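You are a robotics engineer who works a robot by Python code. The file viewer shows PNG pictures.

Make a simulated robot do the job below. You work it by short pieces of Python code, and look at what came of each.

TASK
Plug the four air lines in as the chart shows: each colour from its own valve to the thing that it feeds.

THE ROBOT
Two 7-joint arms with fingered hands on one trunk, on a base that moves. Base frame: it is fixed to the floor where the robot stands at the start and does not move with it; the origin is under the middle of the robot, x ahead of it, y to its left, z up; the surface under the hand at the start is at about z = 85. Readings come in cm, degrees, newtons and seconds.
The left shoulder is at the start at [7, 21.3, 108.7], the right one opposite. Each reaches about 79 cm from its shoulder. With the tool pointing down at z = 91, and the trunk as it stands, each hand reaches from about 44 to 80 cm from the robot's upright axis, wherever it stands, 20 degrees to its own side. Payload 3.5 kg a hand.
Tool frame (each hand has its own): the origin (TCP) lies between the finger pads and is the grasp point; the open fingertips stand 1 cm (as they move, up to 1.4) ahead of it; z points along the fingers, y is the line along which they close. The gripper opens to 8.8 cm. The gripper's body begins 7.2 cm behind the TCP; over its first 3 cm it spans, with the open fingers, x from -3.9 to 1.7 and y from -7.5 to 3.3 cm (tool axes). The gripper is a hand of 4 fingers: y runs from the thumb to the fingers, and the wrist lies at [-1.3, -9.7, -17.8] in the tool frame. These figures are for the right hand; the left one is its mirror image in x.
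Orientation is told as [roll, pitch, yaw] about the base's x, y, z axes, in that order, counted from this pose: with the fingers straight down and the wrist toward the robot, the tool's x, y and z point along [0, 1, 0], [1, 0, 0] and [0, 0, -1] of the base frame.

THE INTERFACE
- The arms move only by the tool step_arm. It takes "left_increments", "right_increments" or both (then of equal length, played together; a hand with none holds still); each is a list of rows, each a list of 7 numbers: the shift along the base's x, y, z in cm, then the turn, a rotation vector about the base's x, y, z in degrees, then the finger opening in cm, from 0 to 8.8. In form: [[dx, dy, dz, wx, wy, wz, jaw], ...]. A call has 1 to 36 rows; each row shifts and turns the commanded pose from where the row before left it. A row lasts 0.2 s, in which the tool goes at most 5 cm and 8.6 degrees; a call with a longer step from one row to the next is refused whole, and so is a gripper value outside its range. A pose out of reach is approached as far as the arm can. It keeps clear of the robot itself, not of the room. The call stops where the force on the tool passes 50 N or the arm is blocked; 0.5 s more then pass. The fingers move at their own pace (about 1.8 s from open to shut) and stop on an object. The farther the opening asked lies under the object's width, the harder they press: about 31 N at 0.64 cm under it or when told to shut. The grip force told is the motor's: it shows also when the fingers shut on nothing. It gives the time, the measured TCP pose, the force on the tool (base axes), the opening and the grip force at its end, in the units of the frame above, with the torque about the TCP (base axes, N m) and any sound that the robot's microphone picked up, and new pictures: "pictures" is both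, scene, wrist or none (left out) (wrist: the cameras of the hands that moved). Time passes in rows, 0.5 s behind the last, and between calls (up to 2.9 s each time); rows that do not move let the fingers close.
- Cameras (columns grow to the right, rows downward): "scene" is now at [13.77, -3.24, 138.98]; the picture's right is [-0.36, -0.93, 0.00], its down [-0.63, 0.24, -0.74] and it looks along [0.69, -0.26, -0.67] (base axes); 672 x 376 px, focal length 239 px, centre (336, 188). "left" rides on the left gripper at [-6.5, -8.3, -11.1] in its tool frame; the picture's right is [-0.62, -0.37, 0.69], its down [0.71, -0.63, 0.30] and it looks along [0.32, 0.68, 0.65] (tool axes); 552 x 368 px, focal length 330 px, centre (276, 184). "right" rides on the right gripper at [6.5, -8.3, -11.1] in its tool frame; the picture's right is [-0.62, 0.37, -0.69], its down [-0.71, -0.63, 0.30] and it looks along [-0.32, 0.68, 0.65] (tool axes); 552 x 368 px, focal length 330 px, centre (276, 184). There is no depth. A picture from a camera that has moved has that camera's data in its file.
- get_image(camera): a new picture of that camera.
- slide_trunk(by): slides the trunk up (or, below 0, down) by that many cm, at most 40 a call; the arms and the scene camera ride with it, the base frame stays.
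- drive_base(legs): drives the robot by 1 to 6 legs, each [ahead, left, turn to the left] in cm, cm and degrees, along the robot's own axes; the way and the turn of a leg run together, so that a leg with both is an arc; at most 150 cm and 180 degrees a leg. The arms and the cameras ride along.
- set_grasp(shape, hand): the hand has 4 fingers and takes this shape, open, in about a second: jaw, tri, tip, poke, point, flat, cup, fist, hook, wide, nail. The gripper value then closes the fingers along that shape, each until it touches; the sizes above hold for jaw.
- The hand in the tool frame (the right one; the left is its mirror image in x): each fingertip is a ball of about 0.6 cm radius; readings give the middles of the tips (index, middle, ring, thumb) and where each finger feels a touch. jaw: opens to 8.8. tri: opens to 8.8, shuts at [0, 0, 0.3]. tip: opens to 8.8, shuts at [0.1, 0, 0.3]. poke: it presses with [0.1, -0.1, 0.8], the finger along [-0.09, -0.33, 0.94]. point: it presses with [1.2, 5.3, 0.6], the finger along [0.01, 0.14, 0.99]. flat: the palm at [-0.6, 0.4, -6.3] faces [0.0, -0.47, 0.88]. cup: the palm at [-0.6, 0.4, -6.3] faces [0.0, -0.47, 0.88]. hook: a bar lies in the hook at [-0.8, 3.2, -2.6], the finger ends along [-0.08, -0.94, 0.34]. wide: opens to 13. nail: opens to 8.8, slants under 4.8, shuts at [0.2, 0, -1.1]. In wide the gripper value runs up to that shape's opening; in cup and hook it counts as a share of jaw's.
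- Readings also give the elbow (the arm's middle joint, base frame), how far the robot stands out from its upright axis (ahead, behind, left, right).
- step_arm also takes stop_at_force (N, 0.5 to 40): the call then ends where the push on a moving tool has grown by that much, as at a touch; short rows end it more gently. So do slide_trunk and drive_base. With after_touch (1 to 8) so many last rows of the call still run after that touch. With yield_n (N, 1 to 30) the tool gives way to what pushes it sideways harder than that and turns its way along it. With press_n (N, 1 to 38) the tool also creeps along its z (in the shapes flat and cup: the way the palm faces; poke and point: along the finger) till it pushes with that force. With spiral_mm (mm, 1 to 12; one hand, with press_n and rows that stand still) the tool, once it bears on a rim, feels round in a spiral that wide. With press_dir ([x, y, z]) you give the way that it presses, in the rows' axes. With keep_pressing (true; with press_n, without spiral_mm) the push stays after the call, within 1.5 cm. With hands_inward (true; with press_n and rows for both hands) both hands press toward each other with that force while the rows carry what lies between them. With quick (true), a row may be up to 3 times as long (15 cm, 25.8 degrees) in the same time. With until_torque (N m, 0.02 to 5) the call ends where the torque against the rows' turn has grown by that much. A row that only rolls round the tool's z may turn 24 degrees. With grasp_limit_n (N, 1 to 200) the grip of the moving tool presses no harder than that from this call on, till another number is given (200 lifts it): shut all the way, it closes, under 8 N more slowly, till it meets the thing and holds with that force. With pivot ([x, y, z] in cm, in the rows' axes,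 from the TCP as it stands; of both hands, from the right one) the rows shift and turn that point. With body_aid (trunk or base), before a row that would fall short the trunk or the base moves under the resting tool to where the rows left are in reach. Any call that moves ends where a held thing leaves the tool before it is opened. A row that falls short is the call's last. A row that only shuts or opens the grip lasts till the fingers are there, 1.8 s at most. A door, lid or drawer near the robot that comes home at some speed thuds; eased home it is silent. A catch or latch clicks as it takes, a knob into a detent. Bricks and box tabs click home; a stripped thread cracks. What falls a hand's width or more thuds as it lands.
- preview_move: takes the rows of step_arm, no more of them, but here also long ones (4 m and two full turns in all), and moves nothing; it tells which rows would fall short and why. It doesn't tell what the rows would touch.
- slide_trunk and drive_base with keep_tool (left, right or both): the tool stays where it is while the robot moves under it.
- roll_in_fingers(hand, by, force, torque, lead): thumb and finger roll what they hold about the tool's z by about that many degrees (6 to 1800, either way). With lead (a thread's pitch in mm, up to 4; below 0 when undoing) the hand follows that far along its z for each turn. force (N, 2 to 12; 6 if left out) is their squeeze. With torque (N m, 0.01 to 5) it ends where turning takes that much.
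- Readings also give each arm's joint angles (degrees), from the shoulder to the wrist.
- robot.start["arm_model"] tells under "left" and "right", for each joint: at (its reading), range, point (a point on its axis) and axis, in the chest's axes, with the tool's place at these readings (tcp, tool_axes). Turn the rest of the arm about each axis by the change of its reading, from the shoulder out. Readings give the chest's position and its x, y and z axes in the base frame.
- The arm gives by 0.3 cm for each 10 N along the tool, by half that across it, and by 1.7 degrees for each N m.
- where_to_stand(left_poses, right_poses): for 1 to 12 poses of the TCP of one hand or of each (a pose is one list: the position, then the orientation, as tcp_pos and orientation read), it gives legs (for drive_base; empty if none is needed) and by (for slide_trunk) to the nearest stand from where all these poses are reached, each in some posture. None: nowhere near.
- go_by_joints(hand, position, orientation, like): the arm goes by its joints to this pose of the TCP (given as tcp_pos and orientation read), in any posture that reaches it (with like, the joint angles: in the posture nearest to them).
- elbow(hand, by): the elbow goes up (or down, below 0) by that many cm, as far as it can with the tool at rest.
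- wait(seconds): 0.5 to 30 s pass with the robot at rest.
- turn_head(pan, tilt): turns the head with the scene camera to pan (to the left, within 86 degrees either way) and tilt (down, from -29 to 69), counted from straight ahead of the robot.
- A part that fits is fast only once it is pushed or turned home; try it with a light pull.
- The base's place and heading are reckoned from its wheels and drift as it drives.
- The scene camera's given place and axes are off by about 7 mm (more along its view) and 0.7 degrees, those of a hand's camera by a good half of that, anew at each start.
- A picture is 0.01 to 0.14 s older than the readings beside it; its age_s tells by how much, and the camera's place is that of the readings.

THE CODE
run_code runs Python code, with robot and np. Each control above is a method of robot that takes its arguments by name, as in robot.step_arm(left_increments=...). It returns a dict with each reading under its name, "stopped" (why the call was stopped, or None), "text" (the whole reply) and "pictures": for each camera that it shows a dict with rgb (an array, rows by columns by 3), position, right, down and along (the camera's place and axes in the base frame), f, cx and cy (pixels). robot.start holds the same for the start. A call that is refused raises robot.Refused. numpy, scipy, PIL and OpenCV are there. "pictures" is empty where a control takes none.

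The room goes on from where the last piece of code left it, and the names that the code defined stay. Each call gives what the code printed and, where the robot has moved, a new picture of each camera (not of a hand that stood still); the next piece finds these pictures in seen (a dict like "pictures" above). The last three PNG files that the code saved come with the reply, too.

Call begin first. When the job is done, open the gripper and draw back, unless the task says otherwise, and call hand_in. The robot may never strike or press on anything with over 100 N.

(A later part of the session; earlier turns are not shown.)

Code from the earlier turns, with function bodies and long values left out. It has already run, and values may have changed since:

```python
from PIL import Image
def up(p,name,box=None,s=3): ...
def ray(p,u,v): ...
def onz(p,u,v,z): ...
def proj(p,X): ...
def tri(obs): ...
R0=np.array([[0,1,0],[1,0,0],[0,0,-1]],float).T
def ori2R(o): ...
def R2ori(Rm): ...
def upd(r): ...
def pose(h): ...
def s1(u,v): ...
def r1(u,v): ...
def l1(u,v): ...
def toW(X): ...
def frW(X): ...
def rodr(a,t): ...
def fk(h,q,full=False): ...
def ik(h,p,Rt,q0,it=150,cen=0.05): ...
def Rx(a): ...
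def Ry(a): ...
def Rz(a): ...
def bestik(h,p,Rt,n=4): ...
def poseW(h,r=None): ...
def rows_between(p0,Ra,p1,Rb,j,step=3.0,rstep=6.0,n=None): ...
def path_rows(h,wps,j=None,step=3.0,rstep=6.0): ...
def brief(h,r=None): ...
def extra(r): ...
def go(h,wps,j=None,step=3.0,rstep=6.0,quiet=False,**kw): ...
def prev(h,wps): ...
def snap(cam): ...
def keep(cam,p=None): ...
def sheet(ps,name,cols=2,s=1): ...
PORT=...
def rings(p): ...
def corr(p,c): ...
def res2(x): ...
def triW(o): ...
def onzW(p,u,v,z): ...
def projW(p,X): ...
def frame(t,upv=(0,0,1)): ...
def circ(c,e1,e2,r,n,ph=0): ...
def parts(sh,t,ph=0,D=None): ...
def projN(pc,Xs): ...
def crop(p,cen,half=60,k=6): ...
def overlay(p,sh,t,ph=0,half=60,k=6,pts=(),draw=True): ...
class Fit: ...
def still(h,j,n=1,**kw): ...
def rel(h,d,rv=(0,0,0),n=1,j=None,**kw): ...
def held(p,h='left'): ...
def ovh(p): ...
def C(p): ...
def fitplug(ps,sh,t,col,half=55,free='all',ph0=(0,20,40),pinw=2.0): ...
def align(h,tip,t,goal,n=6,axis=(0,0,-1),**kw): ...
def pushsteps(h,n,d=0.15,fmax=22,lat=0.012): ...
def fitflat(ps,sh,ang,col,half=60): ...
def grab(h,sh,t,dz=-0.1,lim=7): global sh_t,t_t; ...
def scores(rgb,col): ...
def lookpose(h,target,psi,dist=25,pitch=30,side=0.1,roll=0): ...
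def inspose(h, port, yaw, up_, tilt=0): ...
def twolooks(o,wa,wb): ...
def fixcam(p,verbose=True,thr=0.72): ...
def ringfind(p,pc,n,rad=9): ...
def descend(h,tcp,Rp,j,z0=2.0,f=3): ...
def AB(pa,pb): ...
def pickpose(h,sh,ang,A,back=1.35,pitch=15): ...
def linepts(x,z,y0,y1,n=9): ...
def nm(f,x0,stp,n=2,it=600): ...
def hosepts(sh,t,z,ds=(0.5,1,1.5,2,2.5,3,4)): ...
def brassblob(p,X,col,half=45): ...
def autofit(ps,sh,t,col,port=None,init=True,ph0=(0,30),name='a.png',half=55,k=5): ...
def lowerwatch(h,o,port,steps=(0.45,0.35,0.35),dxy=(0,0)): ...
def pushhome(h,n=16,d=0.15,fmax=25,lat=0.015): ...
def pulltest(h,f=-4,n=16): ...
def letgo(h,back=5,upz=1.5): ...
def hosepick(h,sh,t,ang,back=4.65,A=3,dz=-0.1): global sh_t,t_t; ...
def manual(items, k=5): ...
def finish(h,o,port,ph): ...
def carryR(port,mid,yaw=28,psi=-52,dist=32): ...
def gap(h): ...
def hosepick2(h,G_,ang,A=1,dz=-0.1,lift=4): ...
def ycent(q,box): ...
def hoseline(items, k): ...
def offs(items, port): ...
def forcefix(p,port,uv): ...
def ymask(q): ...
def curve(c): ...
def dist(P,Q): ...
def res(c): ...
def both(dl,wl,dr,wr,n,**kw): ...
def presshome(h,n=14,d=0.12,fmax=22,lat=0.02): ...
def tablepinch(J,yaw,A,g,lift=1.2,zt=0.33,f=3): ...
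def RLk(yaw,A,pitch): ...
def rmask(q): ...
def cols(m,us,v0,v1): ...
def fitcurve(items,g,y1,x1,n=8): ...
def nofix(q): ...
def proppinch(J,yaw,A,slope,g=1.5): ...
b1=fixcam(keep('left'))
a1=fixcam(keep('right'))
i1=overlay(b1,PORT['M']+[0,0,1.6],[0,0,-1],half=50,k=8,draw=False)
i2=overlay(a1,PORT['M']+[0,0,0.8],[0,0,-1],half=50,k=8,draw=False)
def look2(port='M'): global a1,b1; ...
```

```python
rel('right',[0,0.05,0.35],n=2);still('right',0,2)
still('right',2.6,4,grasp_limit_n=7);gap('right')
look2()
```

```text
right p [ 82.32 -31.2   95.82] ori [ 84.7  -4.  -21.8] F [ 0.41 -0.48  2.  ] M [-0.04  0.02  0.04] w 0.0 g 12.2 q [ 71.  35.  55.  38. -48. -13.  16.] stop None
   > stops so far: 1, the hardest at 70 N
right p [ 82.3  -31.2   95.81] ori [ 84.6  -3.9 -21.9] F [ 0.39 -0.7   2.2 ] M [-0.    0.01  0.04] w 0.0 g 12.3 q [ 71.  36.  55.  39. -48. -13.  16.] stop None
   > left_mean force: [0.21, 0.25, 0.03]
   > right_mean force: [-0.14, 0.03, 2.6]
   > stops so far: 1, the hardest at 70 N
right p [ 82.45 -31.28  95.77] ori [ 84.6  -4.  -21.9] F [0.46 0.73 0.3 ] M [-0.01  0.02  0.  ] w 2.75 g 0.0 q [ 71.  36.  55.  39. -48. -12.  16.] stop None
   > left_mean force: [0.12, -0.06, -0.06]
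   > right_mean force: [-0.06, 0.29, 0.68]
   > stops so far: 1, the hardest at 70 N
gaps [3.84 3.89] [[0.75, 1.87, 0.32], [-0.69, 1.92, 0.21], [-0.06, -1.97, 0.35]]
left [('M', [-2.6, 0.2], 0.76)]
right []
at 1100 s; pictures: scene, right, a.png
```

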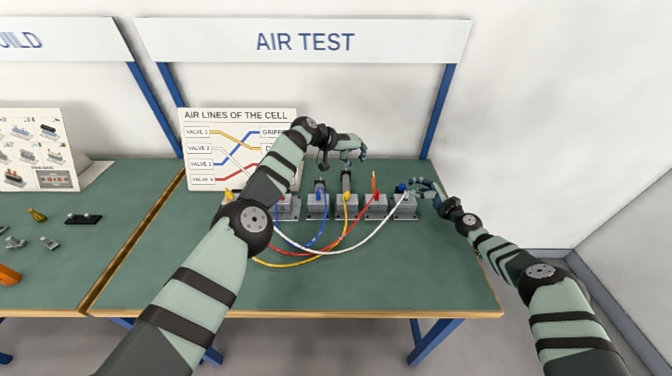

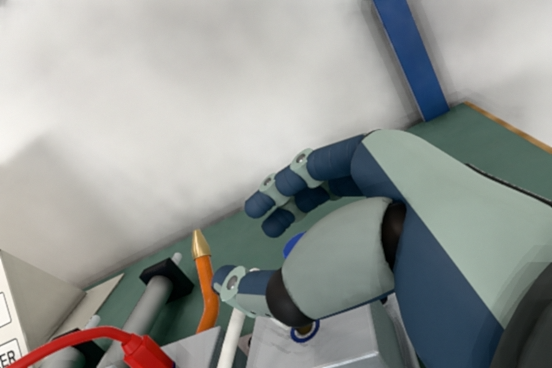

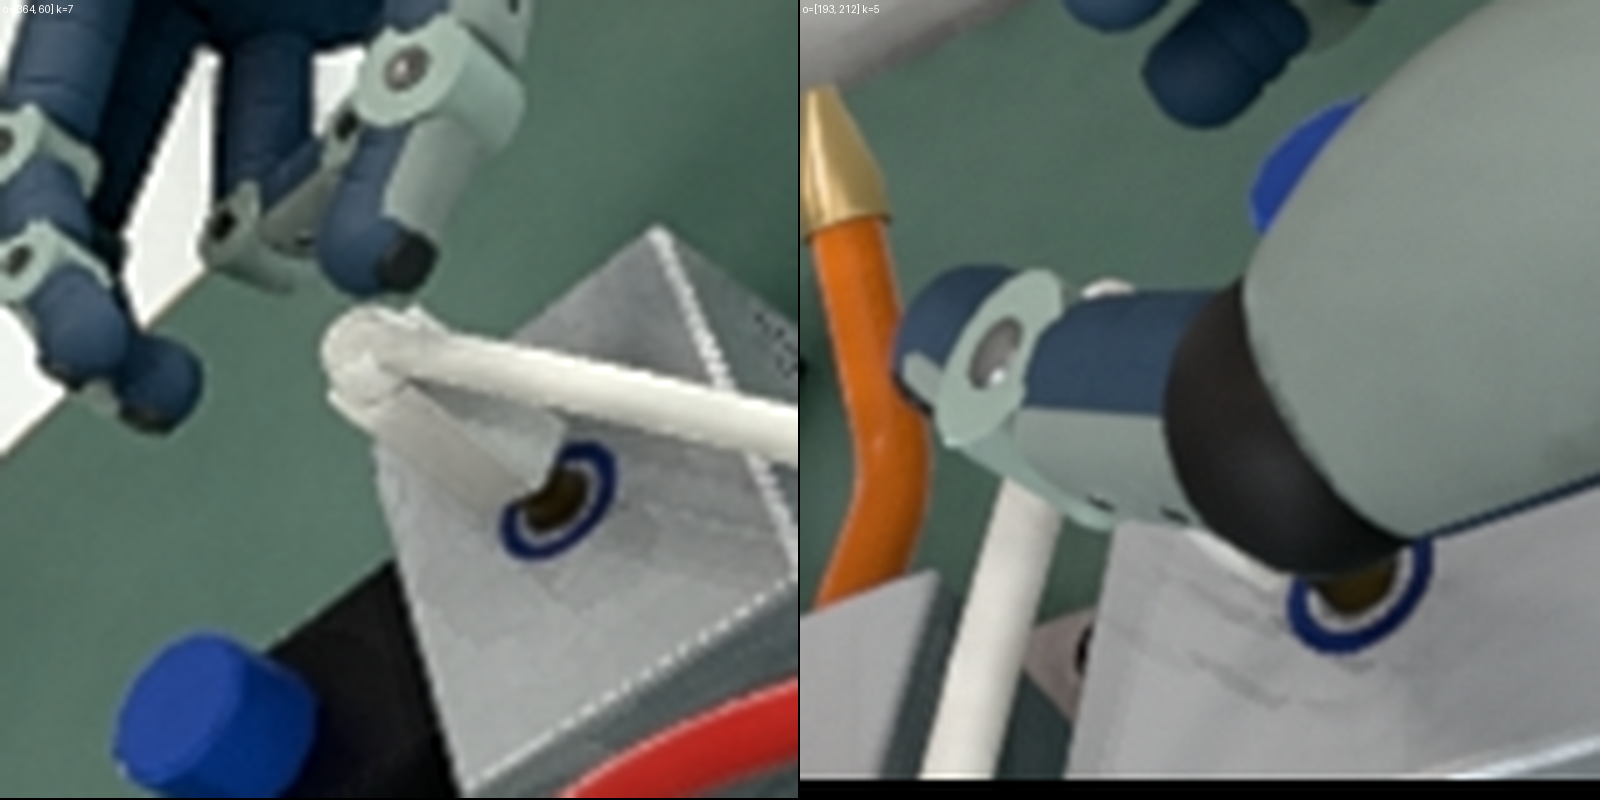

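```python
p,Rm=poseW('right')
go('right',[(p+[0,0,1.5]-Rm[:,2]*1.5,Rm),(p+[0,0,4]-Rm[:,2]*4,Rm)],step=1.0)
b1=fixcam(keep('left'));a1=fixcam(keep('right'));s1=keep('scene')
sheet([up(b1,2) if False else np.array(Image.fromarray(np.asarray(b1['rgb']).astype(np.uint8)).resize((1104,736),Image.LANCZOS)),np.array(Image.fromarray(np.asarray(a1['rgb']).astype(np.uint8)).resize((1104,736),Image.LANCZOS))],'a.png',2)
```

```text
right p [ 80.78 -34.92 100.08] ori [ 84.6  -4.  -22.1] F [-0.8   0.11  0.6 ] M [-0.02  0.    0.  ] w 2.73 g 0.1 q [ 81.  45.  49.  52. -47. -12.  15.] stop None
   > stops so far: 1, the hardest at 70 N
left [('M', [-0.2, 0.6], 0.81)]
right []
at 1102 s; pictures: scene, right
```

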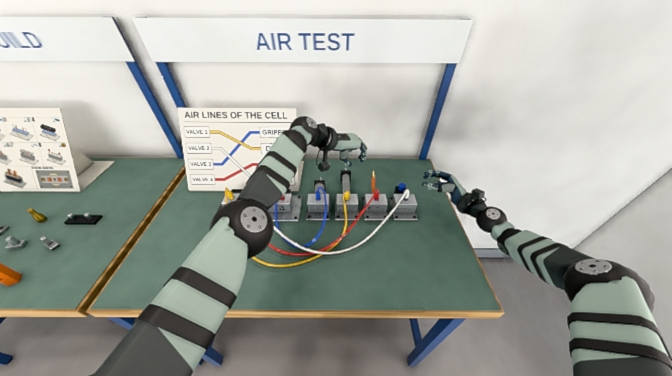

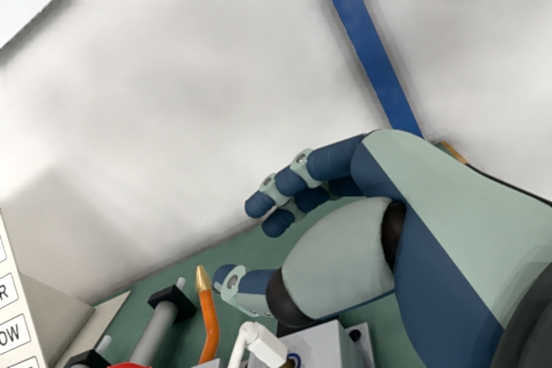

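```python
ia=np.array(Image.fromarray(np.asarray(b1['rgb']).astype(np.uint8)).resize((1104,736),Image.LANCZOS))
Image.fromarray(ia).save('b.png')
im,o=crop(s1,(350,225),90,6);im.save('c.png');print(o)
```

```text
[260 135]
at 1102 s; pictures: b.png, c.png
```

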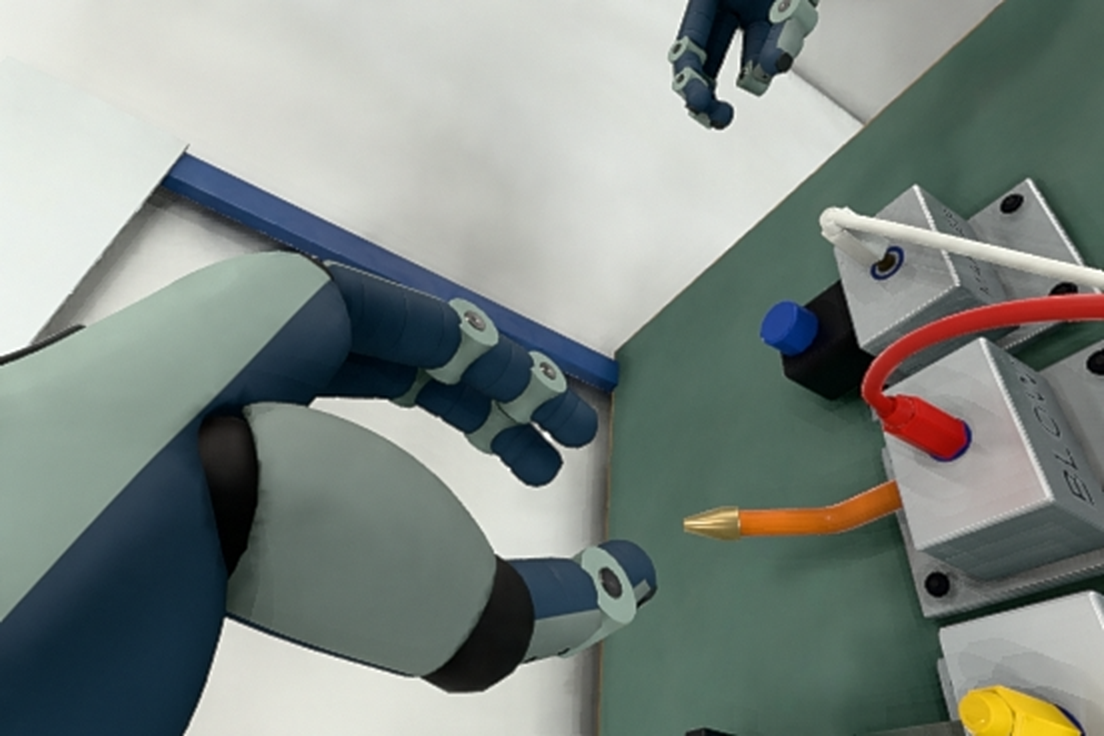

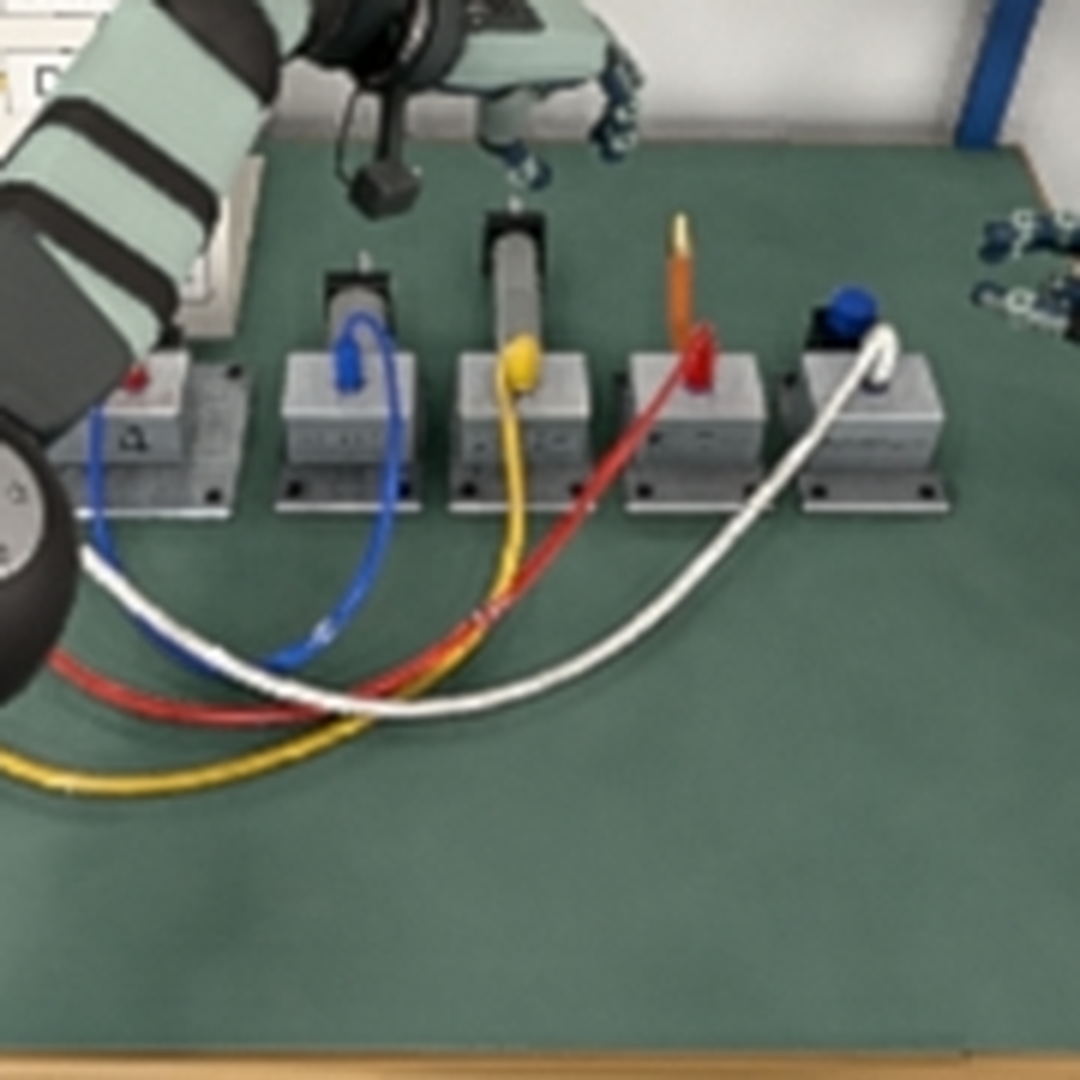

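```python
def plane(q,P1,P2):
    pc=C(q);o1,d1=ray(pc,*P1);_,d2=ray(pc,*P2);n=np.cross(d1,d2);return toW(n/np.linalg.norm(n))
n1=plane(b1,(845/2,218/2),(1000/2,252/2));n2=plane(s1,(260+868/6,135+358/6),(260+770/6,135+485/6))
ax=np.cross(n1,n2);ax/=np.linalg.norm(ax);ax*=np.sign(ax[1]);print(ax,np.degrees(np.arctan2(ax[1],ax[0])))
print(triW([(b1,833/2,220/2),(a1,250,330)]))
print(onzW(nofix(a1),292,361,90.07),PORT['M'])
for yaw in (0,15,30):
    print(yaw);prev('right',[(PORT['M']+[0,-2,14],Rz(yaw)@R0),(PORT['M']+[0,0,3.5],Rz(yaw)@R0)])
im,o=crop(a1,(270,330),50,8);im.save('a.png');print(o)
```

```text
[-0.61  0.63 -0.48] 134.19556429486263
(array([ 81.78, -30.46,  94.21]), [[-1.0, 0.1], [0.1, 1.5]])
[ 82.45 -30.89  90.07] [ 82.06 -30.61  90.07]
0
every row is in reach
right fingertips at the last pose, as now bent (base frame): [[66.5, -59.4, 93.3], [66.0, -60.7, 93.3], [63.2, -61.1, 98.3], [62.6, -58.6, 93.3]]
15
every row is in reach
right fingertips at the last pose, as now bent (base frame): [[66.5, -58.9, 93.3], [66.3, -60.3, 93.3], [63.7, -61.4, 98.3], [62.5, -59.1, 93.3]]
30
every row is in reach
right fingertips at the last pose, as now bent (base frame): [[66.3, -58.4, 93.3], [66.5, -59.8, 93.3], [64.2, -61.5, 98.3], [62.5, -59.7, 93.3]]
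[220 280]
at 1102 s; pictures: scene, a.png
```

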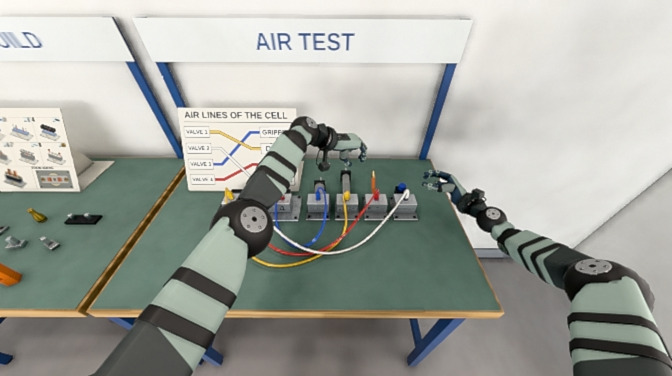

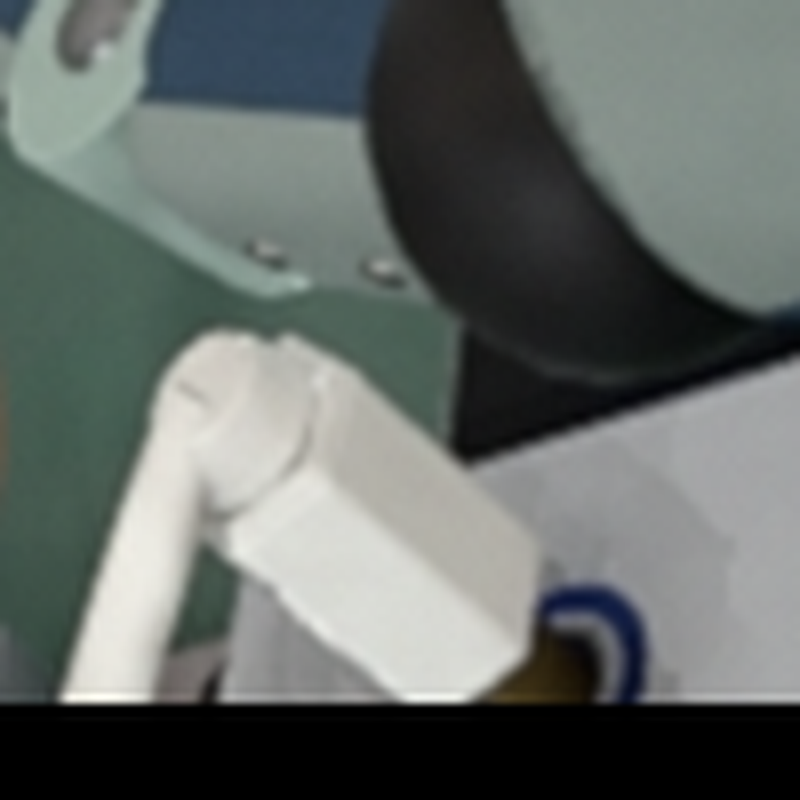

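```python
Rp=Rz(14)@R0
p,Rm=poseW('right')
go('right',[(np.array([80.5,-35,103.5]),Rm),(PORT['M']+[0,-1.0,12.5],Rp),(PORT['M']+[0.2,-0.25,8.0],Rp)],step=2.0,rstep=6)
still('right',2.6,2)
b1=fixcam(keep('left'));a1=fixcam(keep('right'))
i1=overlay(b1,PORT['M']+[0,0,4],[0,0,-1],half=80,k=5,draw=False);i2=overlay(a1,PORT['M']+[0,0,2.2],[0,0,-1],half=57,k=7,draw=False)
sheet([i1,i2],'a.png',2)
```

```text
right p [ 82.22 -31.11  98.22] ori [ 0.2  0.3 13.8] F [ 0.37  0.15 -0.6 ] M [-0.02 -0.02  0.02] w 2.72 g 0.0 q [115.  11.   3.  54.  -8. -26. -18.] stop None
   > stops so far: 1, the hardest at 70 N
right p [ 82.29 -31.    98.32] ori [ 0.2  0.3 13.8] F [-0.47  0.35  0.1 ] M [ 0.04 -0.01 -0.01] w 2.72 g 0.0 q [115.  10.   3.  55.  -8. -26. -18.] stop None
   > left_mean force: [0.25, -0.41, -0.1]
   > right_mean force: [-0.23, -0.27, -0.13]
   > stops so far: 1, the hardest at 70 N
left [('M', [-0.4, 0.6], 0.82)]
right []
at 1108 s; pictures: scene, right, a.png
```

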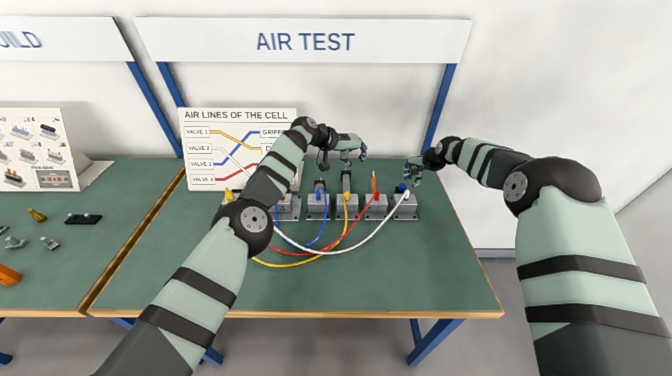

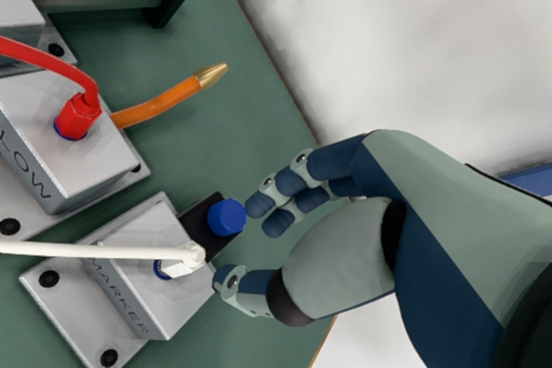

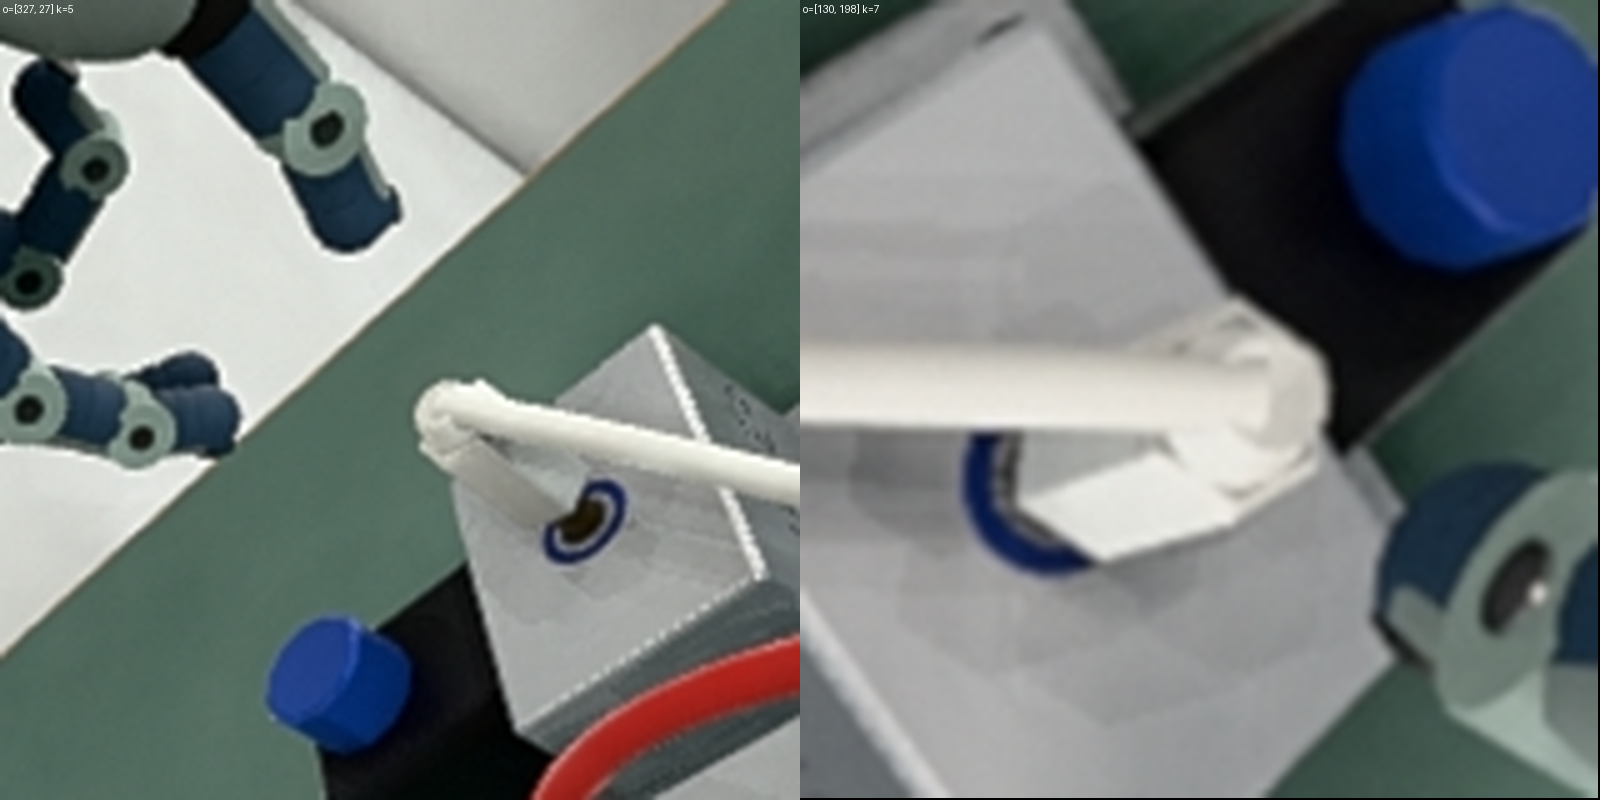

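```python
ring=onzW(nofix(a1),165.4,266.1,90.07);top=onzW(nofix(a1),197.1,255.9,94.05)
print(ring,top,ring-PORT['M'],top-ring)
still('right',0.3,5);gap('right')
print(poseW('right'))
```

```text
[ 82.06 -30.84  90.07] [ 81.95 -30.73  94.05] [-0.   -0.23 -0.  ] [-0.11  0.11  3.98]
right p [ 82.28 -30.99  98.31] ori [ 0.2  0.3 13.8] F [ 0.15 -0.37 -0.7 ] M [-0.01  0.02  0.01] w 0.37 g 0.1 q [115.  10.   3.  55.  -8. -26. -18.] stop None
   > left_mean force: [-0.05, 0.18, -0.12]
   > right_mean force: [-0.08, 0.14, -0.18]
   > stops so far: 1, the hardest at 70 N
gaps [1.52 1.58] [[0.72, 0.71, 0.27], [-0.67, 0.77, 0.31], [-0.04, -0.81, 0.28]]
(array([ 82.28, -30.99,  98.31]), array([[-0.24,  0.97, -0.01],
       [ 0.97,  0.24,  0.  ],
       [ 0.  , -0.01, -1.  ]]))
at 1110 s; pictures: scene, right
```

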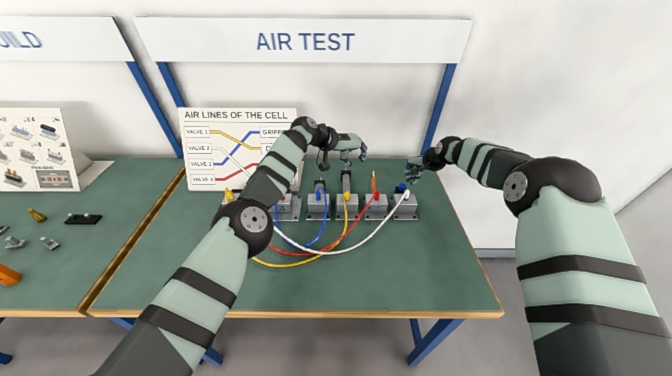

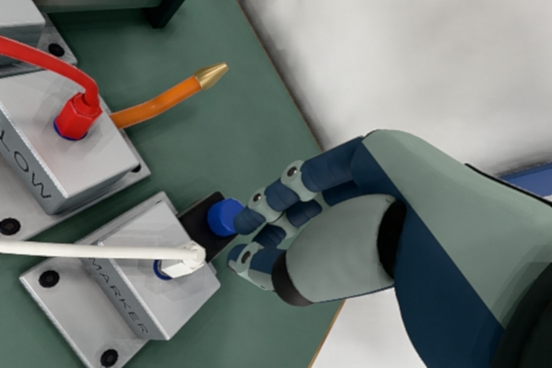

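```python
tg=np.array([82.0,-30.78,0])-Rp@np.array([0,0.1,0])
go('right',[(np.r_[tg[:2],96.8],Rp),(np.r_[tg[:2],95.5],Rp)],step=0.7)
still('right',0.3,2)
def look3(port='M'):
    global a1,b1
    b1=fixcam(keep('left'));a1=keep('right')
    i1=overlay(b1,PORT[port]+[0,0,3.6],[0,0,-1],half=57,k=7,draw=False);i2=overlay(a1,PORT[port]+[0,0,3.2],[0,0,-1],half=57,k=7,draw=False)
    sheet([i1,i2],'a.png',2)
look3()
```

```text
right p [ 81.89 -30.71  95.31] ori [ 0.3  0.1 14.5] F [ 0.32 -1.06 -0.4 ] M [-0.01  0.01  0.  ] w 0.37 g 0.1 q [113.  11.   3.  56.  -9. -22. -19.] stop None
   > stops so far: 1, the hardest at 70 N
right p [ 81.89 -30.7   95.32] ori [ 0.3  0.1 14.4] F [ 0.14 -1.13  0.  ] M [0.01 0.01 0.04] w 0.37 g 0.0 q [113.  11.   3.  56.  -9. -22. -19.] stop None
   > left_mean force: [0.18, 0.0, -0.22]
   > right_mean force: [0.37, -0.43, 0.27]
   > stops so far: 1, the hardest at 70 N
left [('M', [-0.4, 0.6], 0.81)]
at 1112 s; pictures: scene, right, a.png
```

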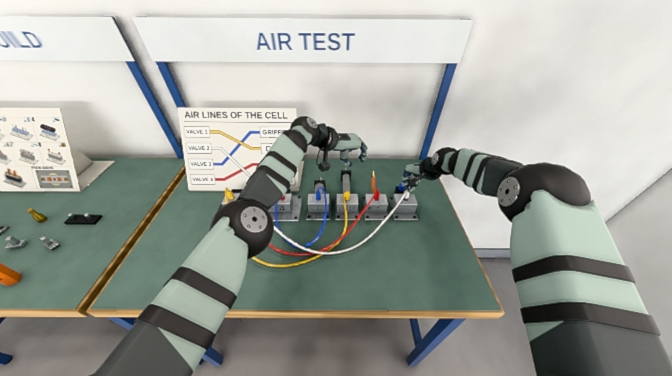

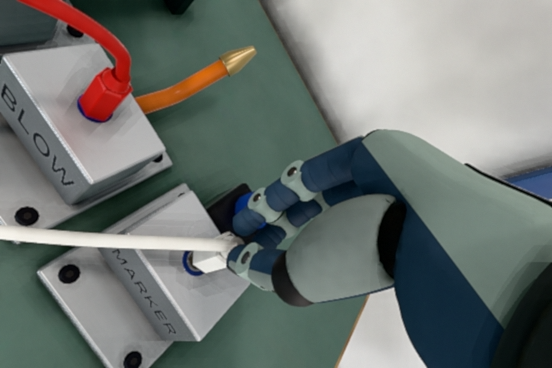

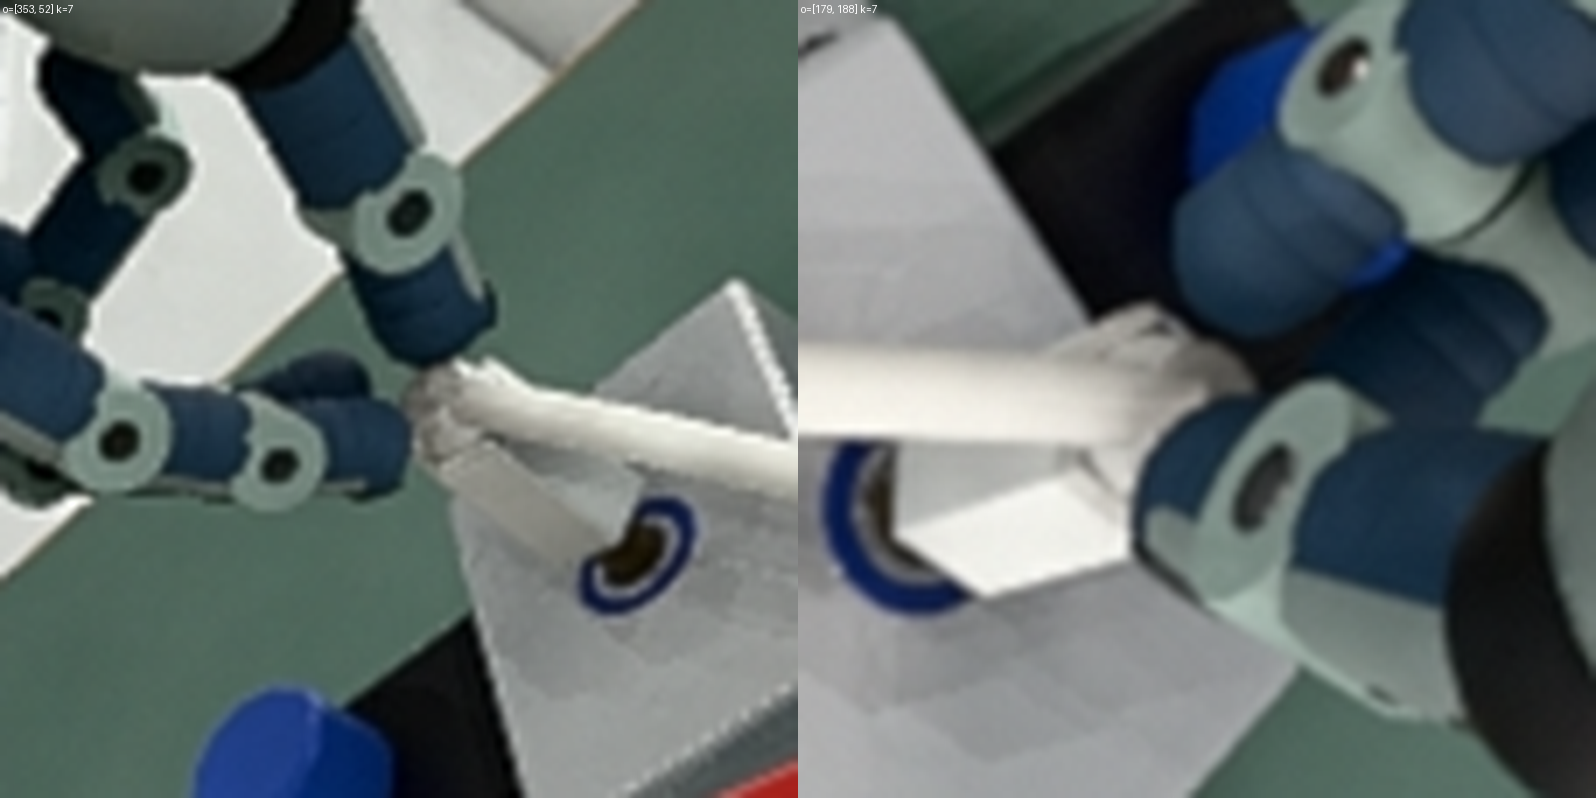

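```python
sn=presshome('right',9,d=0.14,fmax=7);gap('right');print(sn)
look3()
```

```text
0 [ 81.82 -30.73  95.35] [0.02 0.31 0.73] 0.37 [None, None, None, [0.16, -0.45, 0.87]] [] 
1 [ 82.05 -30.78  95.15] [-0.45 -0.22  1.24] 0.07 [[0.5, 0.35, 0.57], None, None, [0.17, -0.47, 0.58]] [] 
2 [ 81.92 -30.77  95.12] [0.13 0.28 2.2 ] 0.3 [[0.34, 0.44, 0.56], None, None, [0.06, -0.42, 0.52]] [] 
3 [ 82.   -30.77  95.09] [ 0.02 -0.1   2.51] 0.41 [[0.5, 0.46, 0.54], None, None, [0.05, -0.29, 0.53]] [] 
4 [ 81.9  -30.79  94.82] [-0.04  0.3   4.54] 0.24 [[0.59, 0.55, 0.49], None, None, [0.06, -0.29, 0.44]] [] 
5 [ 81.79 -30.74  94.8 ] [0.1  0.1  5.49] 0.16 [[0.48, 0.34, 0.48], [-0.34, 0.22, 0.81], None, [0.1, -0.41, 0.37]] [] 
6 [ 81.83 -30.71  94.76] [ 0.43 -0.41  6.8 ] 0.11 [[0.47, 0.39, 0.55], [-0.5, 0.22, 0.86], None, [0.15, -0.41, 0.39]] [] 
7 [ 81.95 -30.78  94.62] [ 0.79 -0.39  5.77] 0.11 [[0.46, 0.44, 0.54], [-0.48, 0.22, 0.85], None, [0.08, -0.3, 0.43]] [] 
8 [ 82.13 -30.69  94.51] [ 0.36 -0.67  5.78] 0.11 [[0.43, 0.44, 0.49], [-0.5, 0.2, 0.78], None, [-0.07, -0.58, 0.35]] [] 
gaps [1.63 1.3 ] [[0.81, 0.72, 0.39], [-0.69, 0.39, 0.21], [-0.1, -0.91, 0.31]]
False
left []
at 1120 s; pictures: scene, right, a.png
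```

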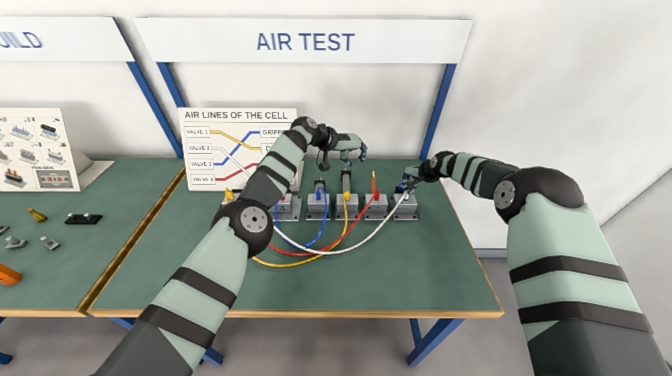

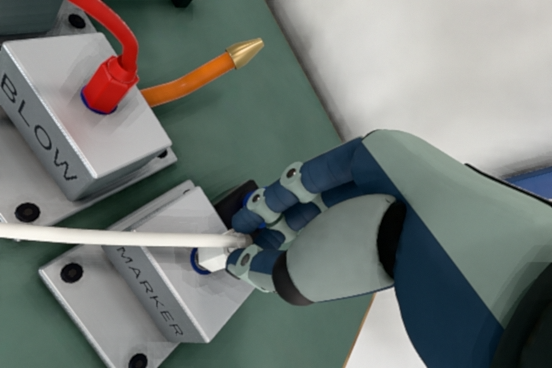

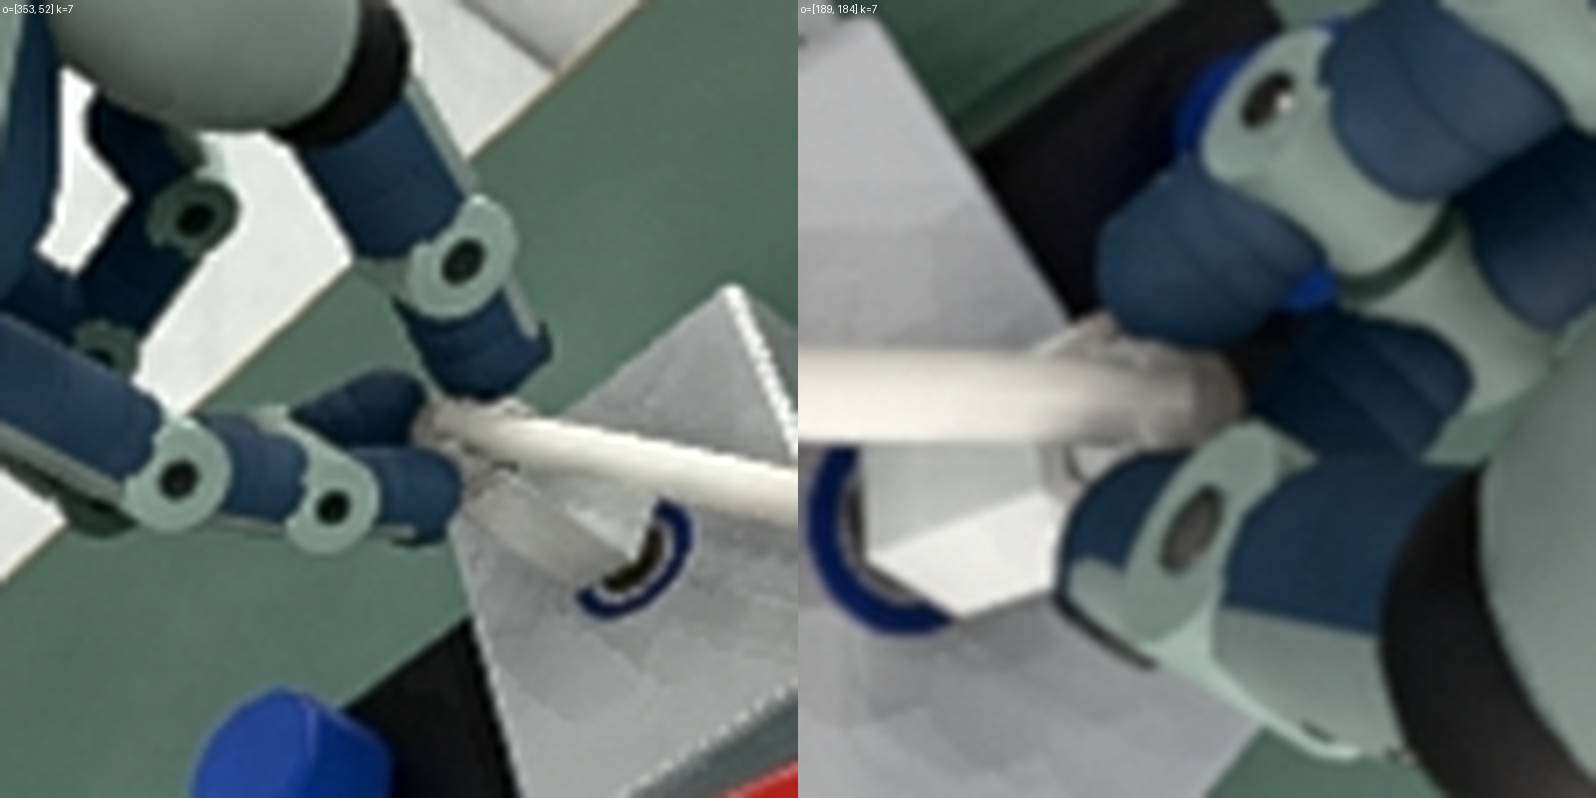

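```python
sn=presshome('right',16,d=0.14,fmax=22);gap('right');print(sn)
look3()
```

```text
0 [ 82.1  -30.83  94.42] [ 1.01 -0.84  6.29] 0.11 [[0.48, 0.4, 0.51], [-0.49, 0.19, 0.83], None, [-0.04, -0.48, 0.38]] [] 
1 [ 82.18 -30.92  94.21] [ 1.12 -1.53  7.59] 0.12 [[0.48, 0.42, 0.52], [-0.53, 0.2, 0.8], None, [-0.02, -0.5, 0.46]] [] 
2 [ 82.2  -30.95  94.18] [ 0.76 -1.36  8.83] 0.12 [[0.43, 0.36, 0.45], [-0.55, 0.11, 0.85], None, [-0.05, -0.46, 0.36]] [] 
3 [ 82.26 -30.95  94.19] [ 0.77 -1.15  9.83] 0.14 [[0.57, 0.39, 0.52], [-0.52, 0.11, 0.83], None, [0.03, -0.53, 0.39]] [] 
4 [ 82.14 -30.87  94.13] [ 1.26 -1.77 10.68] 0.14 [[0.6, 0.51, 0.52], [-0.49, 0.17, 0.79], None, [0.04, -0.42, 0.41]] [] 
5 [ 82.25 -30.96  94.  ] [ 0.88 -1.67 10.98] 0.15 [[0.64, 0.45, 0.59], [-0.54, 0.1, 0.66], None, [0.01, -0.53, 0.38]] [] 
6 [ 82.23 -30.98  93.95] [ 1.2  -2.02 12.39] 0.17 [[0.67, 0.35, 0.56], [-0.48, 0.07, 0.67], None, [-0.01, -0.6, 0.5]] [] 
7 [ 82.25 -31.    93.95] [ 0.31 -1.55 12.97] 0.17 [[0.55, 0.37, 0.59], [-0.5, 0.01, 0.72], None, [-0.03, -0.57, 0.52]] [] 
8 [ 82.11 -30.86  93.49] [ 1.38 -1.96 10.45] 0.17 [[0.57, 0.48, 0.57], [-0.6, 0.03, 0.73], None, [-0.05, -0.63, 0.46]] ['heard: snap'] 
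gaps [1.72 1.26] [[0.75, 0.71, 0.38], [-0.81, 0.25, 0.1], [-0.13, -1.01, 0.29]]
True
left []
at 1126 s; pictures: scene, right, a.png
```

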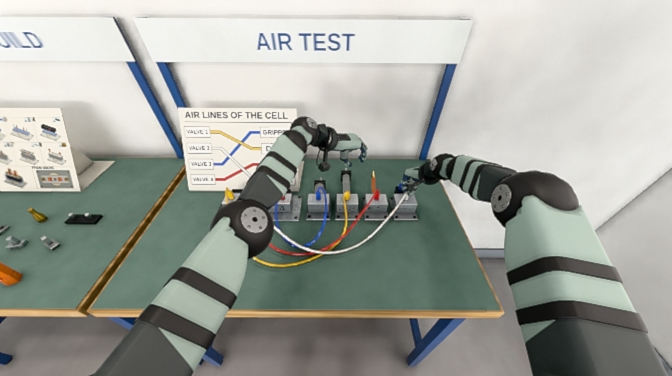

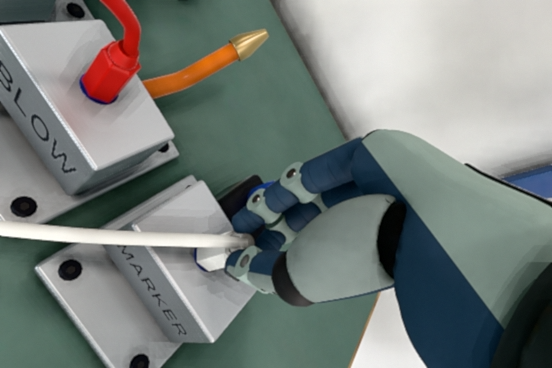

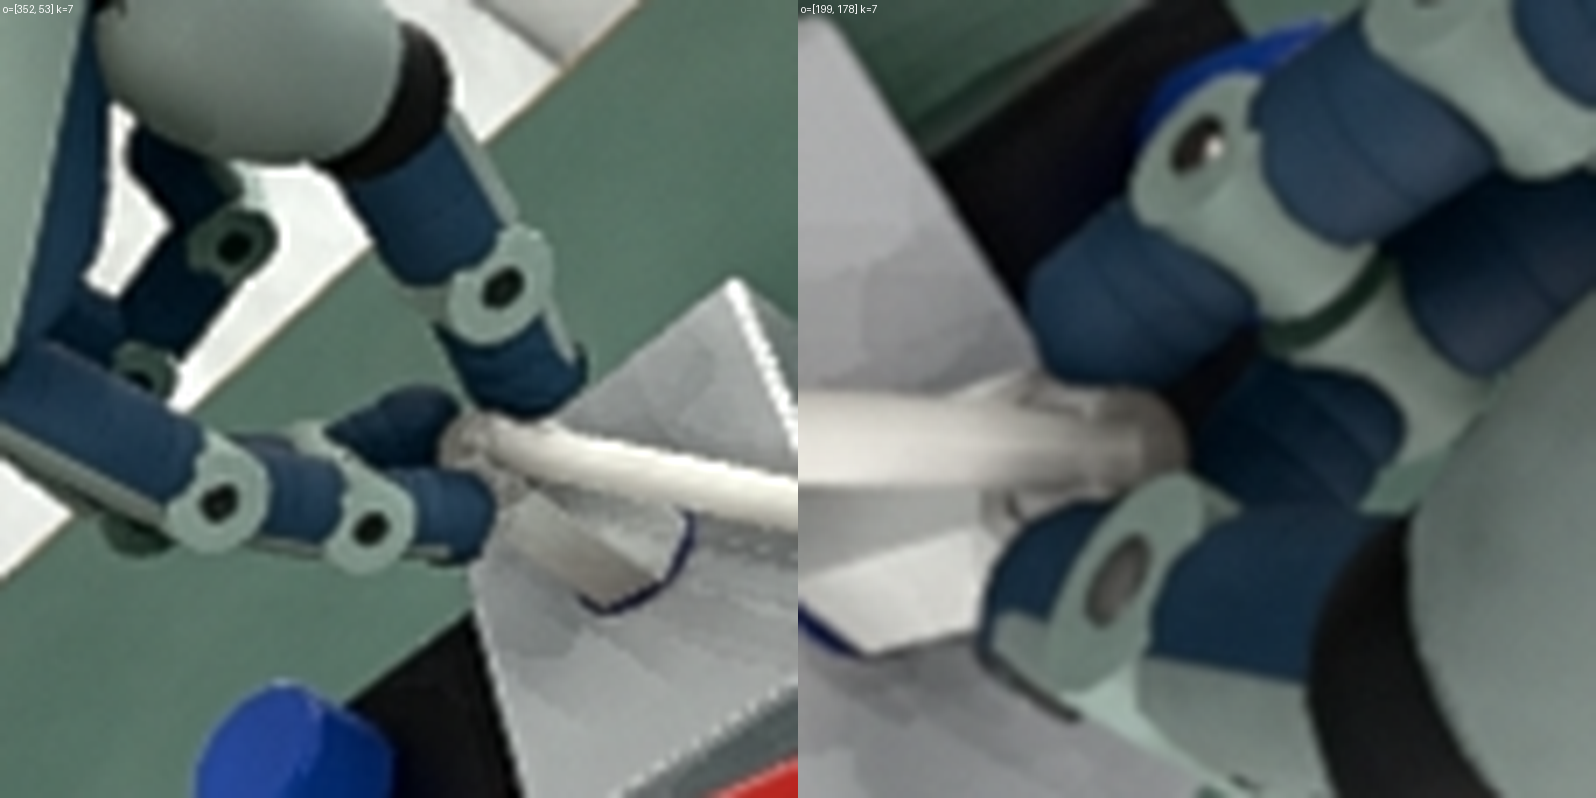

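```python
presshome('right',2,d=0.12,fmax=14)
rel('right',[0,0,1.3],n=4)
still('right',2.6,4)
rel('right',[0,0,5],n=4)
still('right',2.6,2)
b1=fixcam(keep('left'));a1=fixcam(keep('right'))
i1=overlay(b1,PORT['M']+[0,0,2],[0,0,-1],half=50,k=8,draw=False);i2=overlay(a1,PORT['M']+[0,0,2],[0,0,-1],half=50,k=8,draw=False)
sheet([i1,i2],'a.png',2)
```

```text
0 [ 82.09 -30.88  93.48] [ 1.79 -1.72 12.1 ] 0.17 [[0.61, 0.53, 0.58], [-0.51, 0.04, 0.72], None, [0.05, -0.66, 0.47]] [] 
1 [ 82.18 -31.1   93.52] [ 1.21 -1.46 13.42] 0.17 [[0.66, 0.52, 0.58], [-0.49, 0.04, 0.64], None, [-0.01, -0.61, 0.53]] [] 
right p [ 82.08 -31.01  93.83] ori [ 0.2  0.  14.3] F [1.62 0.01 0.6 ] M [ 0.01  0.02 -0.01] w 0.06 g 0.3 q [110.  11.   3.  54.  -9. -21. -19.] stop None
   > right_touch: [[0.48, 0.48, 0.55], [-0.29, 0.26, 0.97], -, -]
   > stops so far: 1, the hardest at 70 N
right p [ 82.09 -31.04  93.81] ori [ 0.2 -0.1 14.3] F [-0.45  0.57  0.5 ] M [ 0.01  0.02 -0.01] w 2.67 g 0.1 q [110.  11.   3.  54.  -9. -21. -19.] stop None
   > left_mean force: [-0.12, 0.01, -0.04]
   > right_mean force: [0.03, 0.01, -0.21]
   > stops so far: 1, the hardest at 70 N
right p [ 82.26 -31.24  99.13] ori [ 0.1 -0.1 14.3] F [-0.82  0.42 -0.4 ] M [0.01 0.04 0.04] w 2.67 g 0.0 q [116.  11.   2.  55.  -9. -26. -18.] stop None
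   > stops so far: 1, the hardest at 70 N
right p [ 82.27 -31.22  99.08] ori [ 0.2  0.  14.3] F [-0.6   0.41  0.  ] M [0.01 0.01 0.  ] w 2.67 g 0.1 q [116.  11.   3.  55.  -9. -26. -18.] stop None
   > left_mean force: [0.41, -0.3, -0.04]
   > right_mean force: [0.16, -0.28, -0.24]
   > stops so far: 1, the hardest at 70 N
left []
right []
at 1132 s; pictures: scene, right, a.png
```

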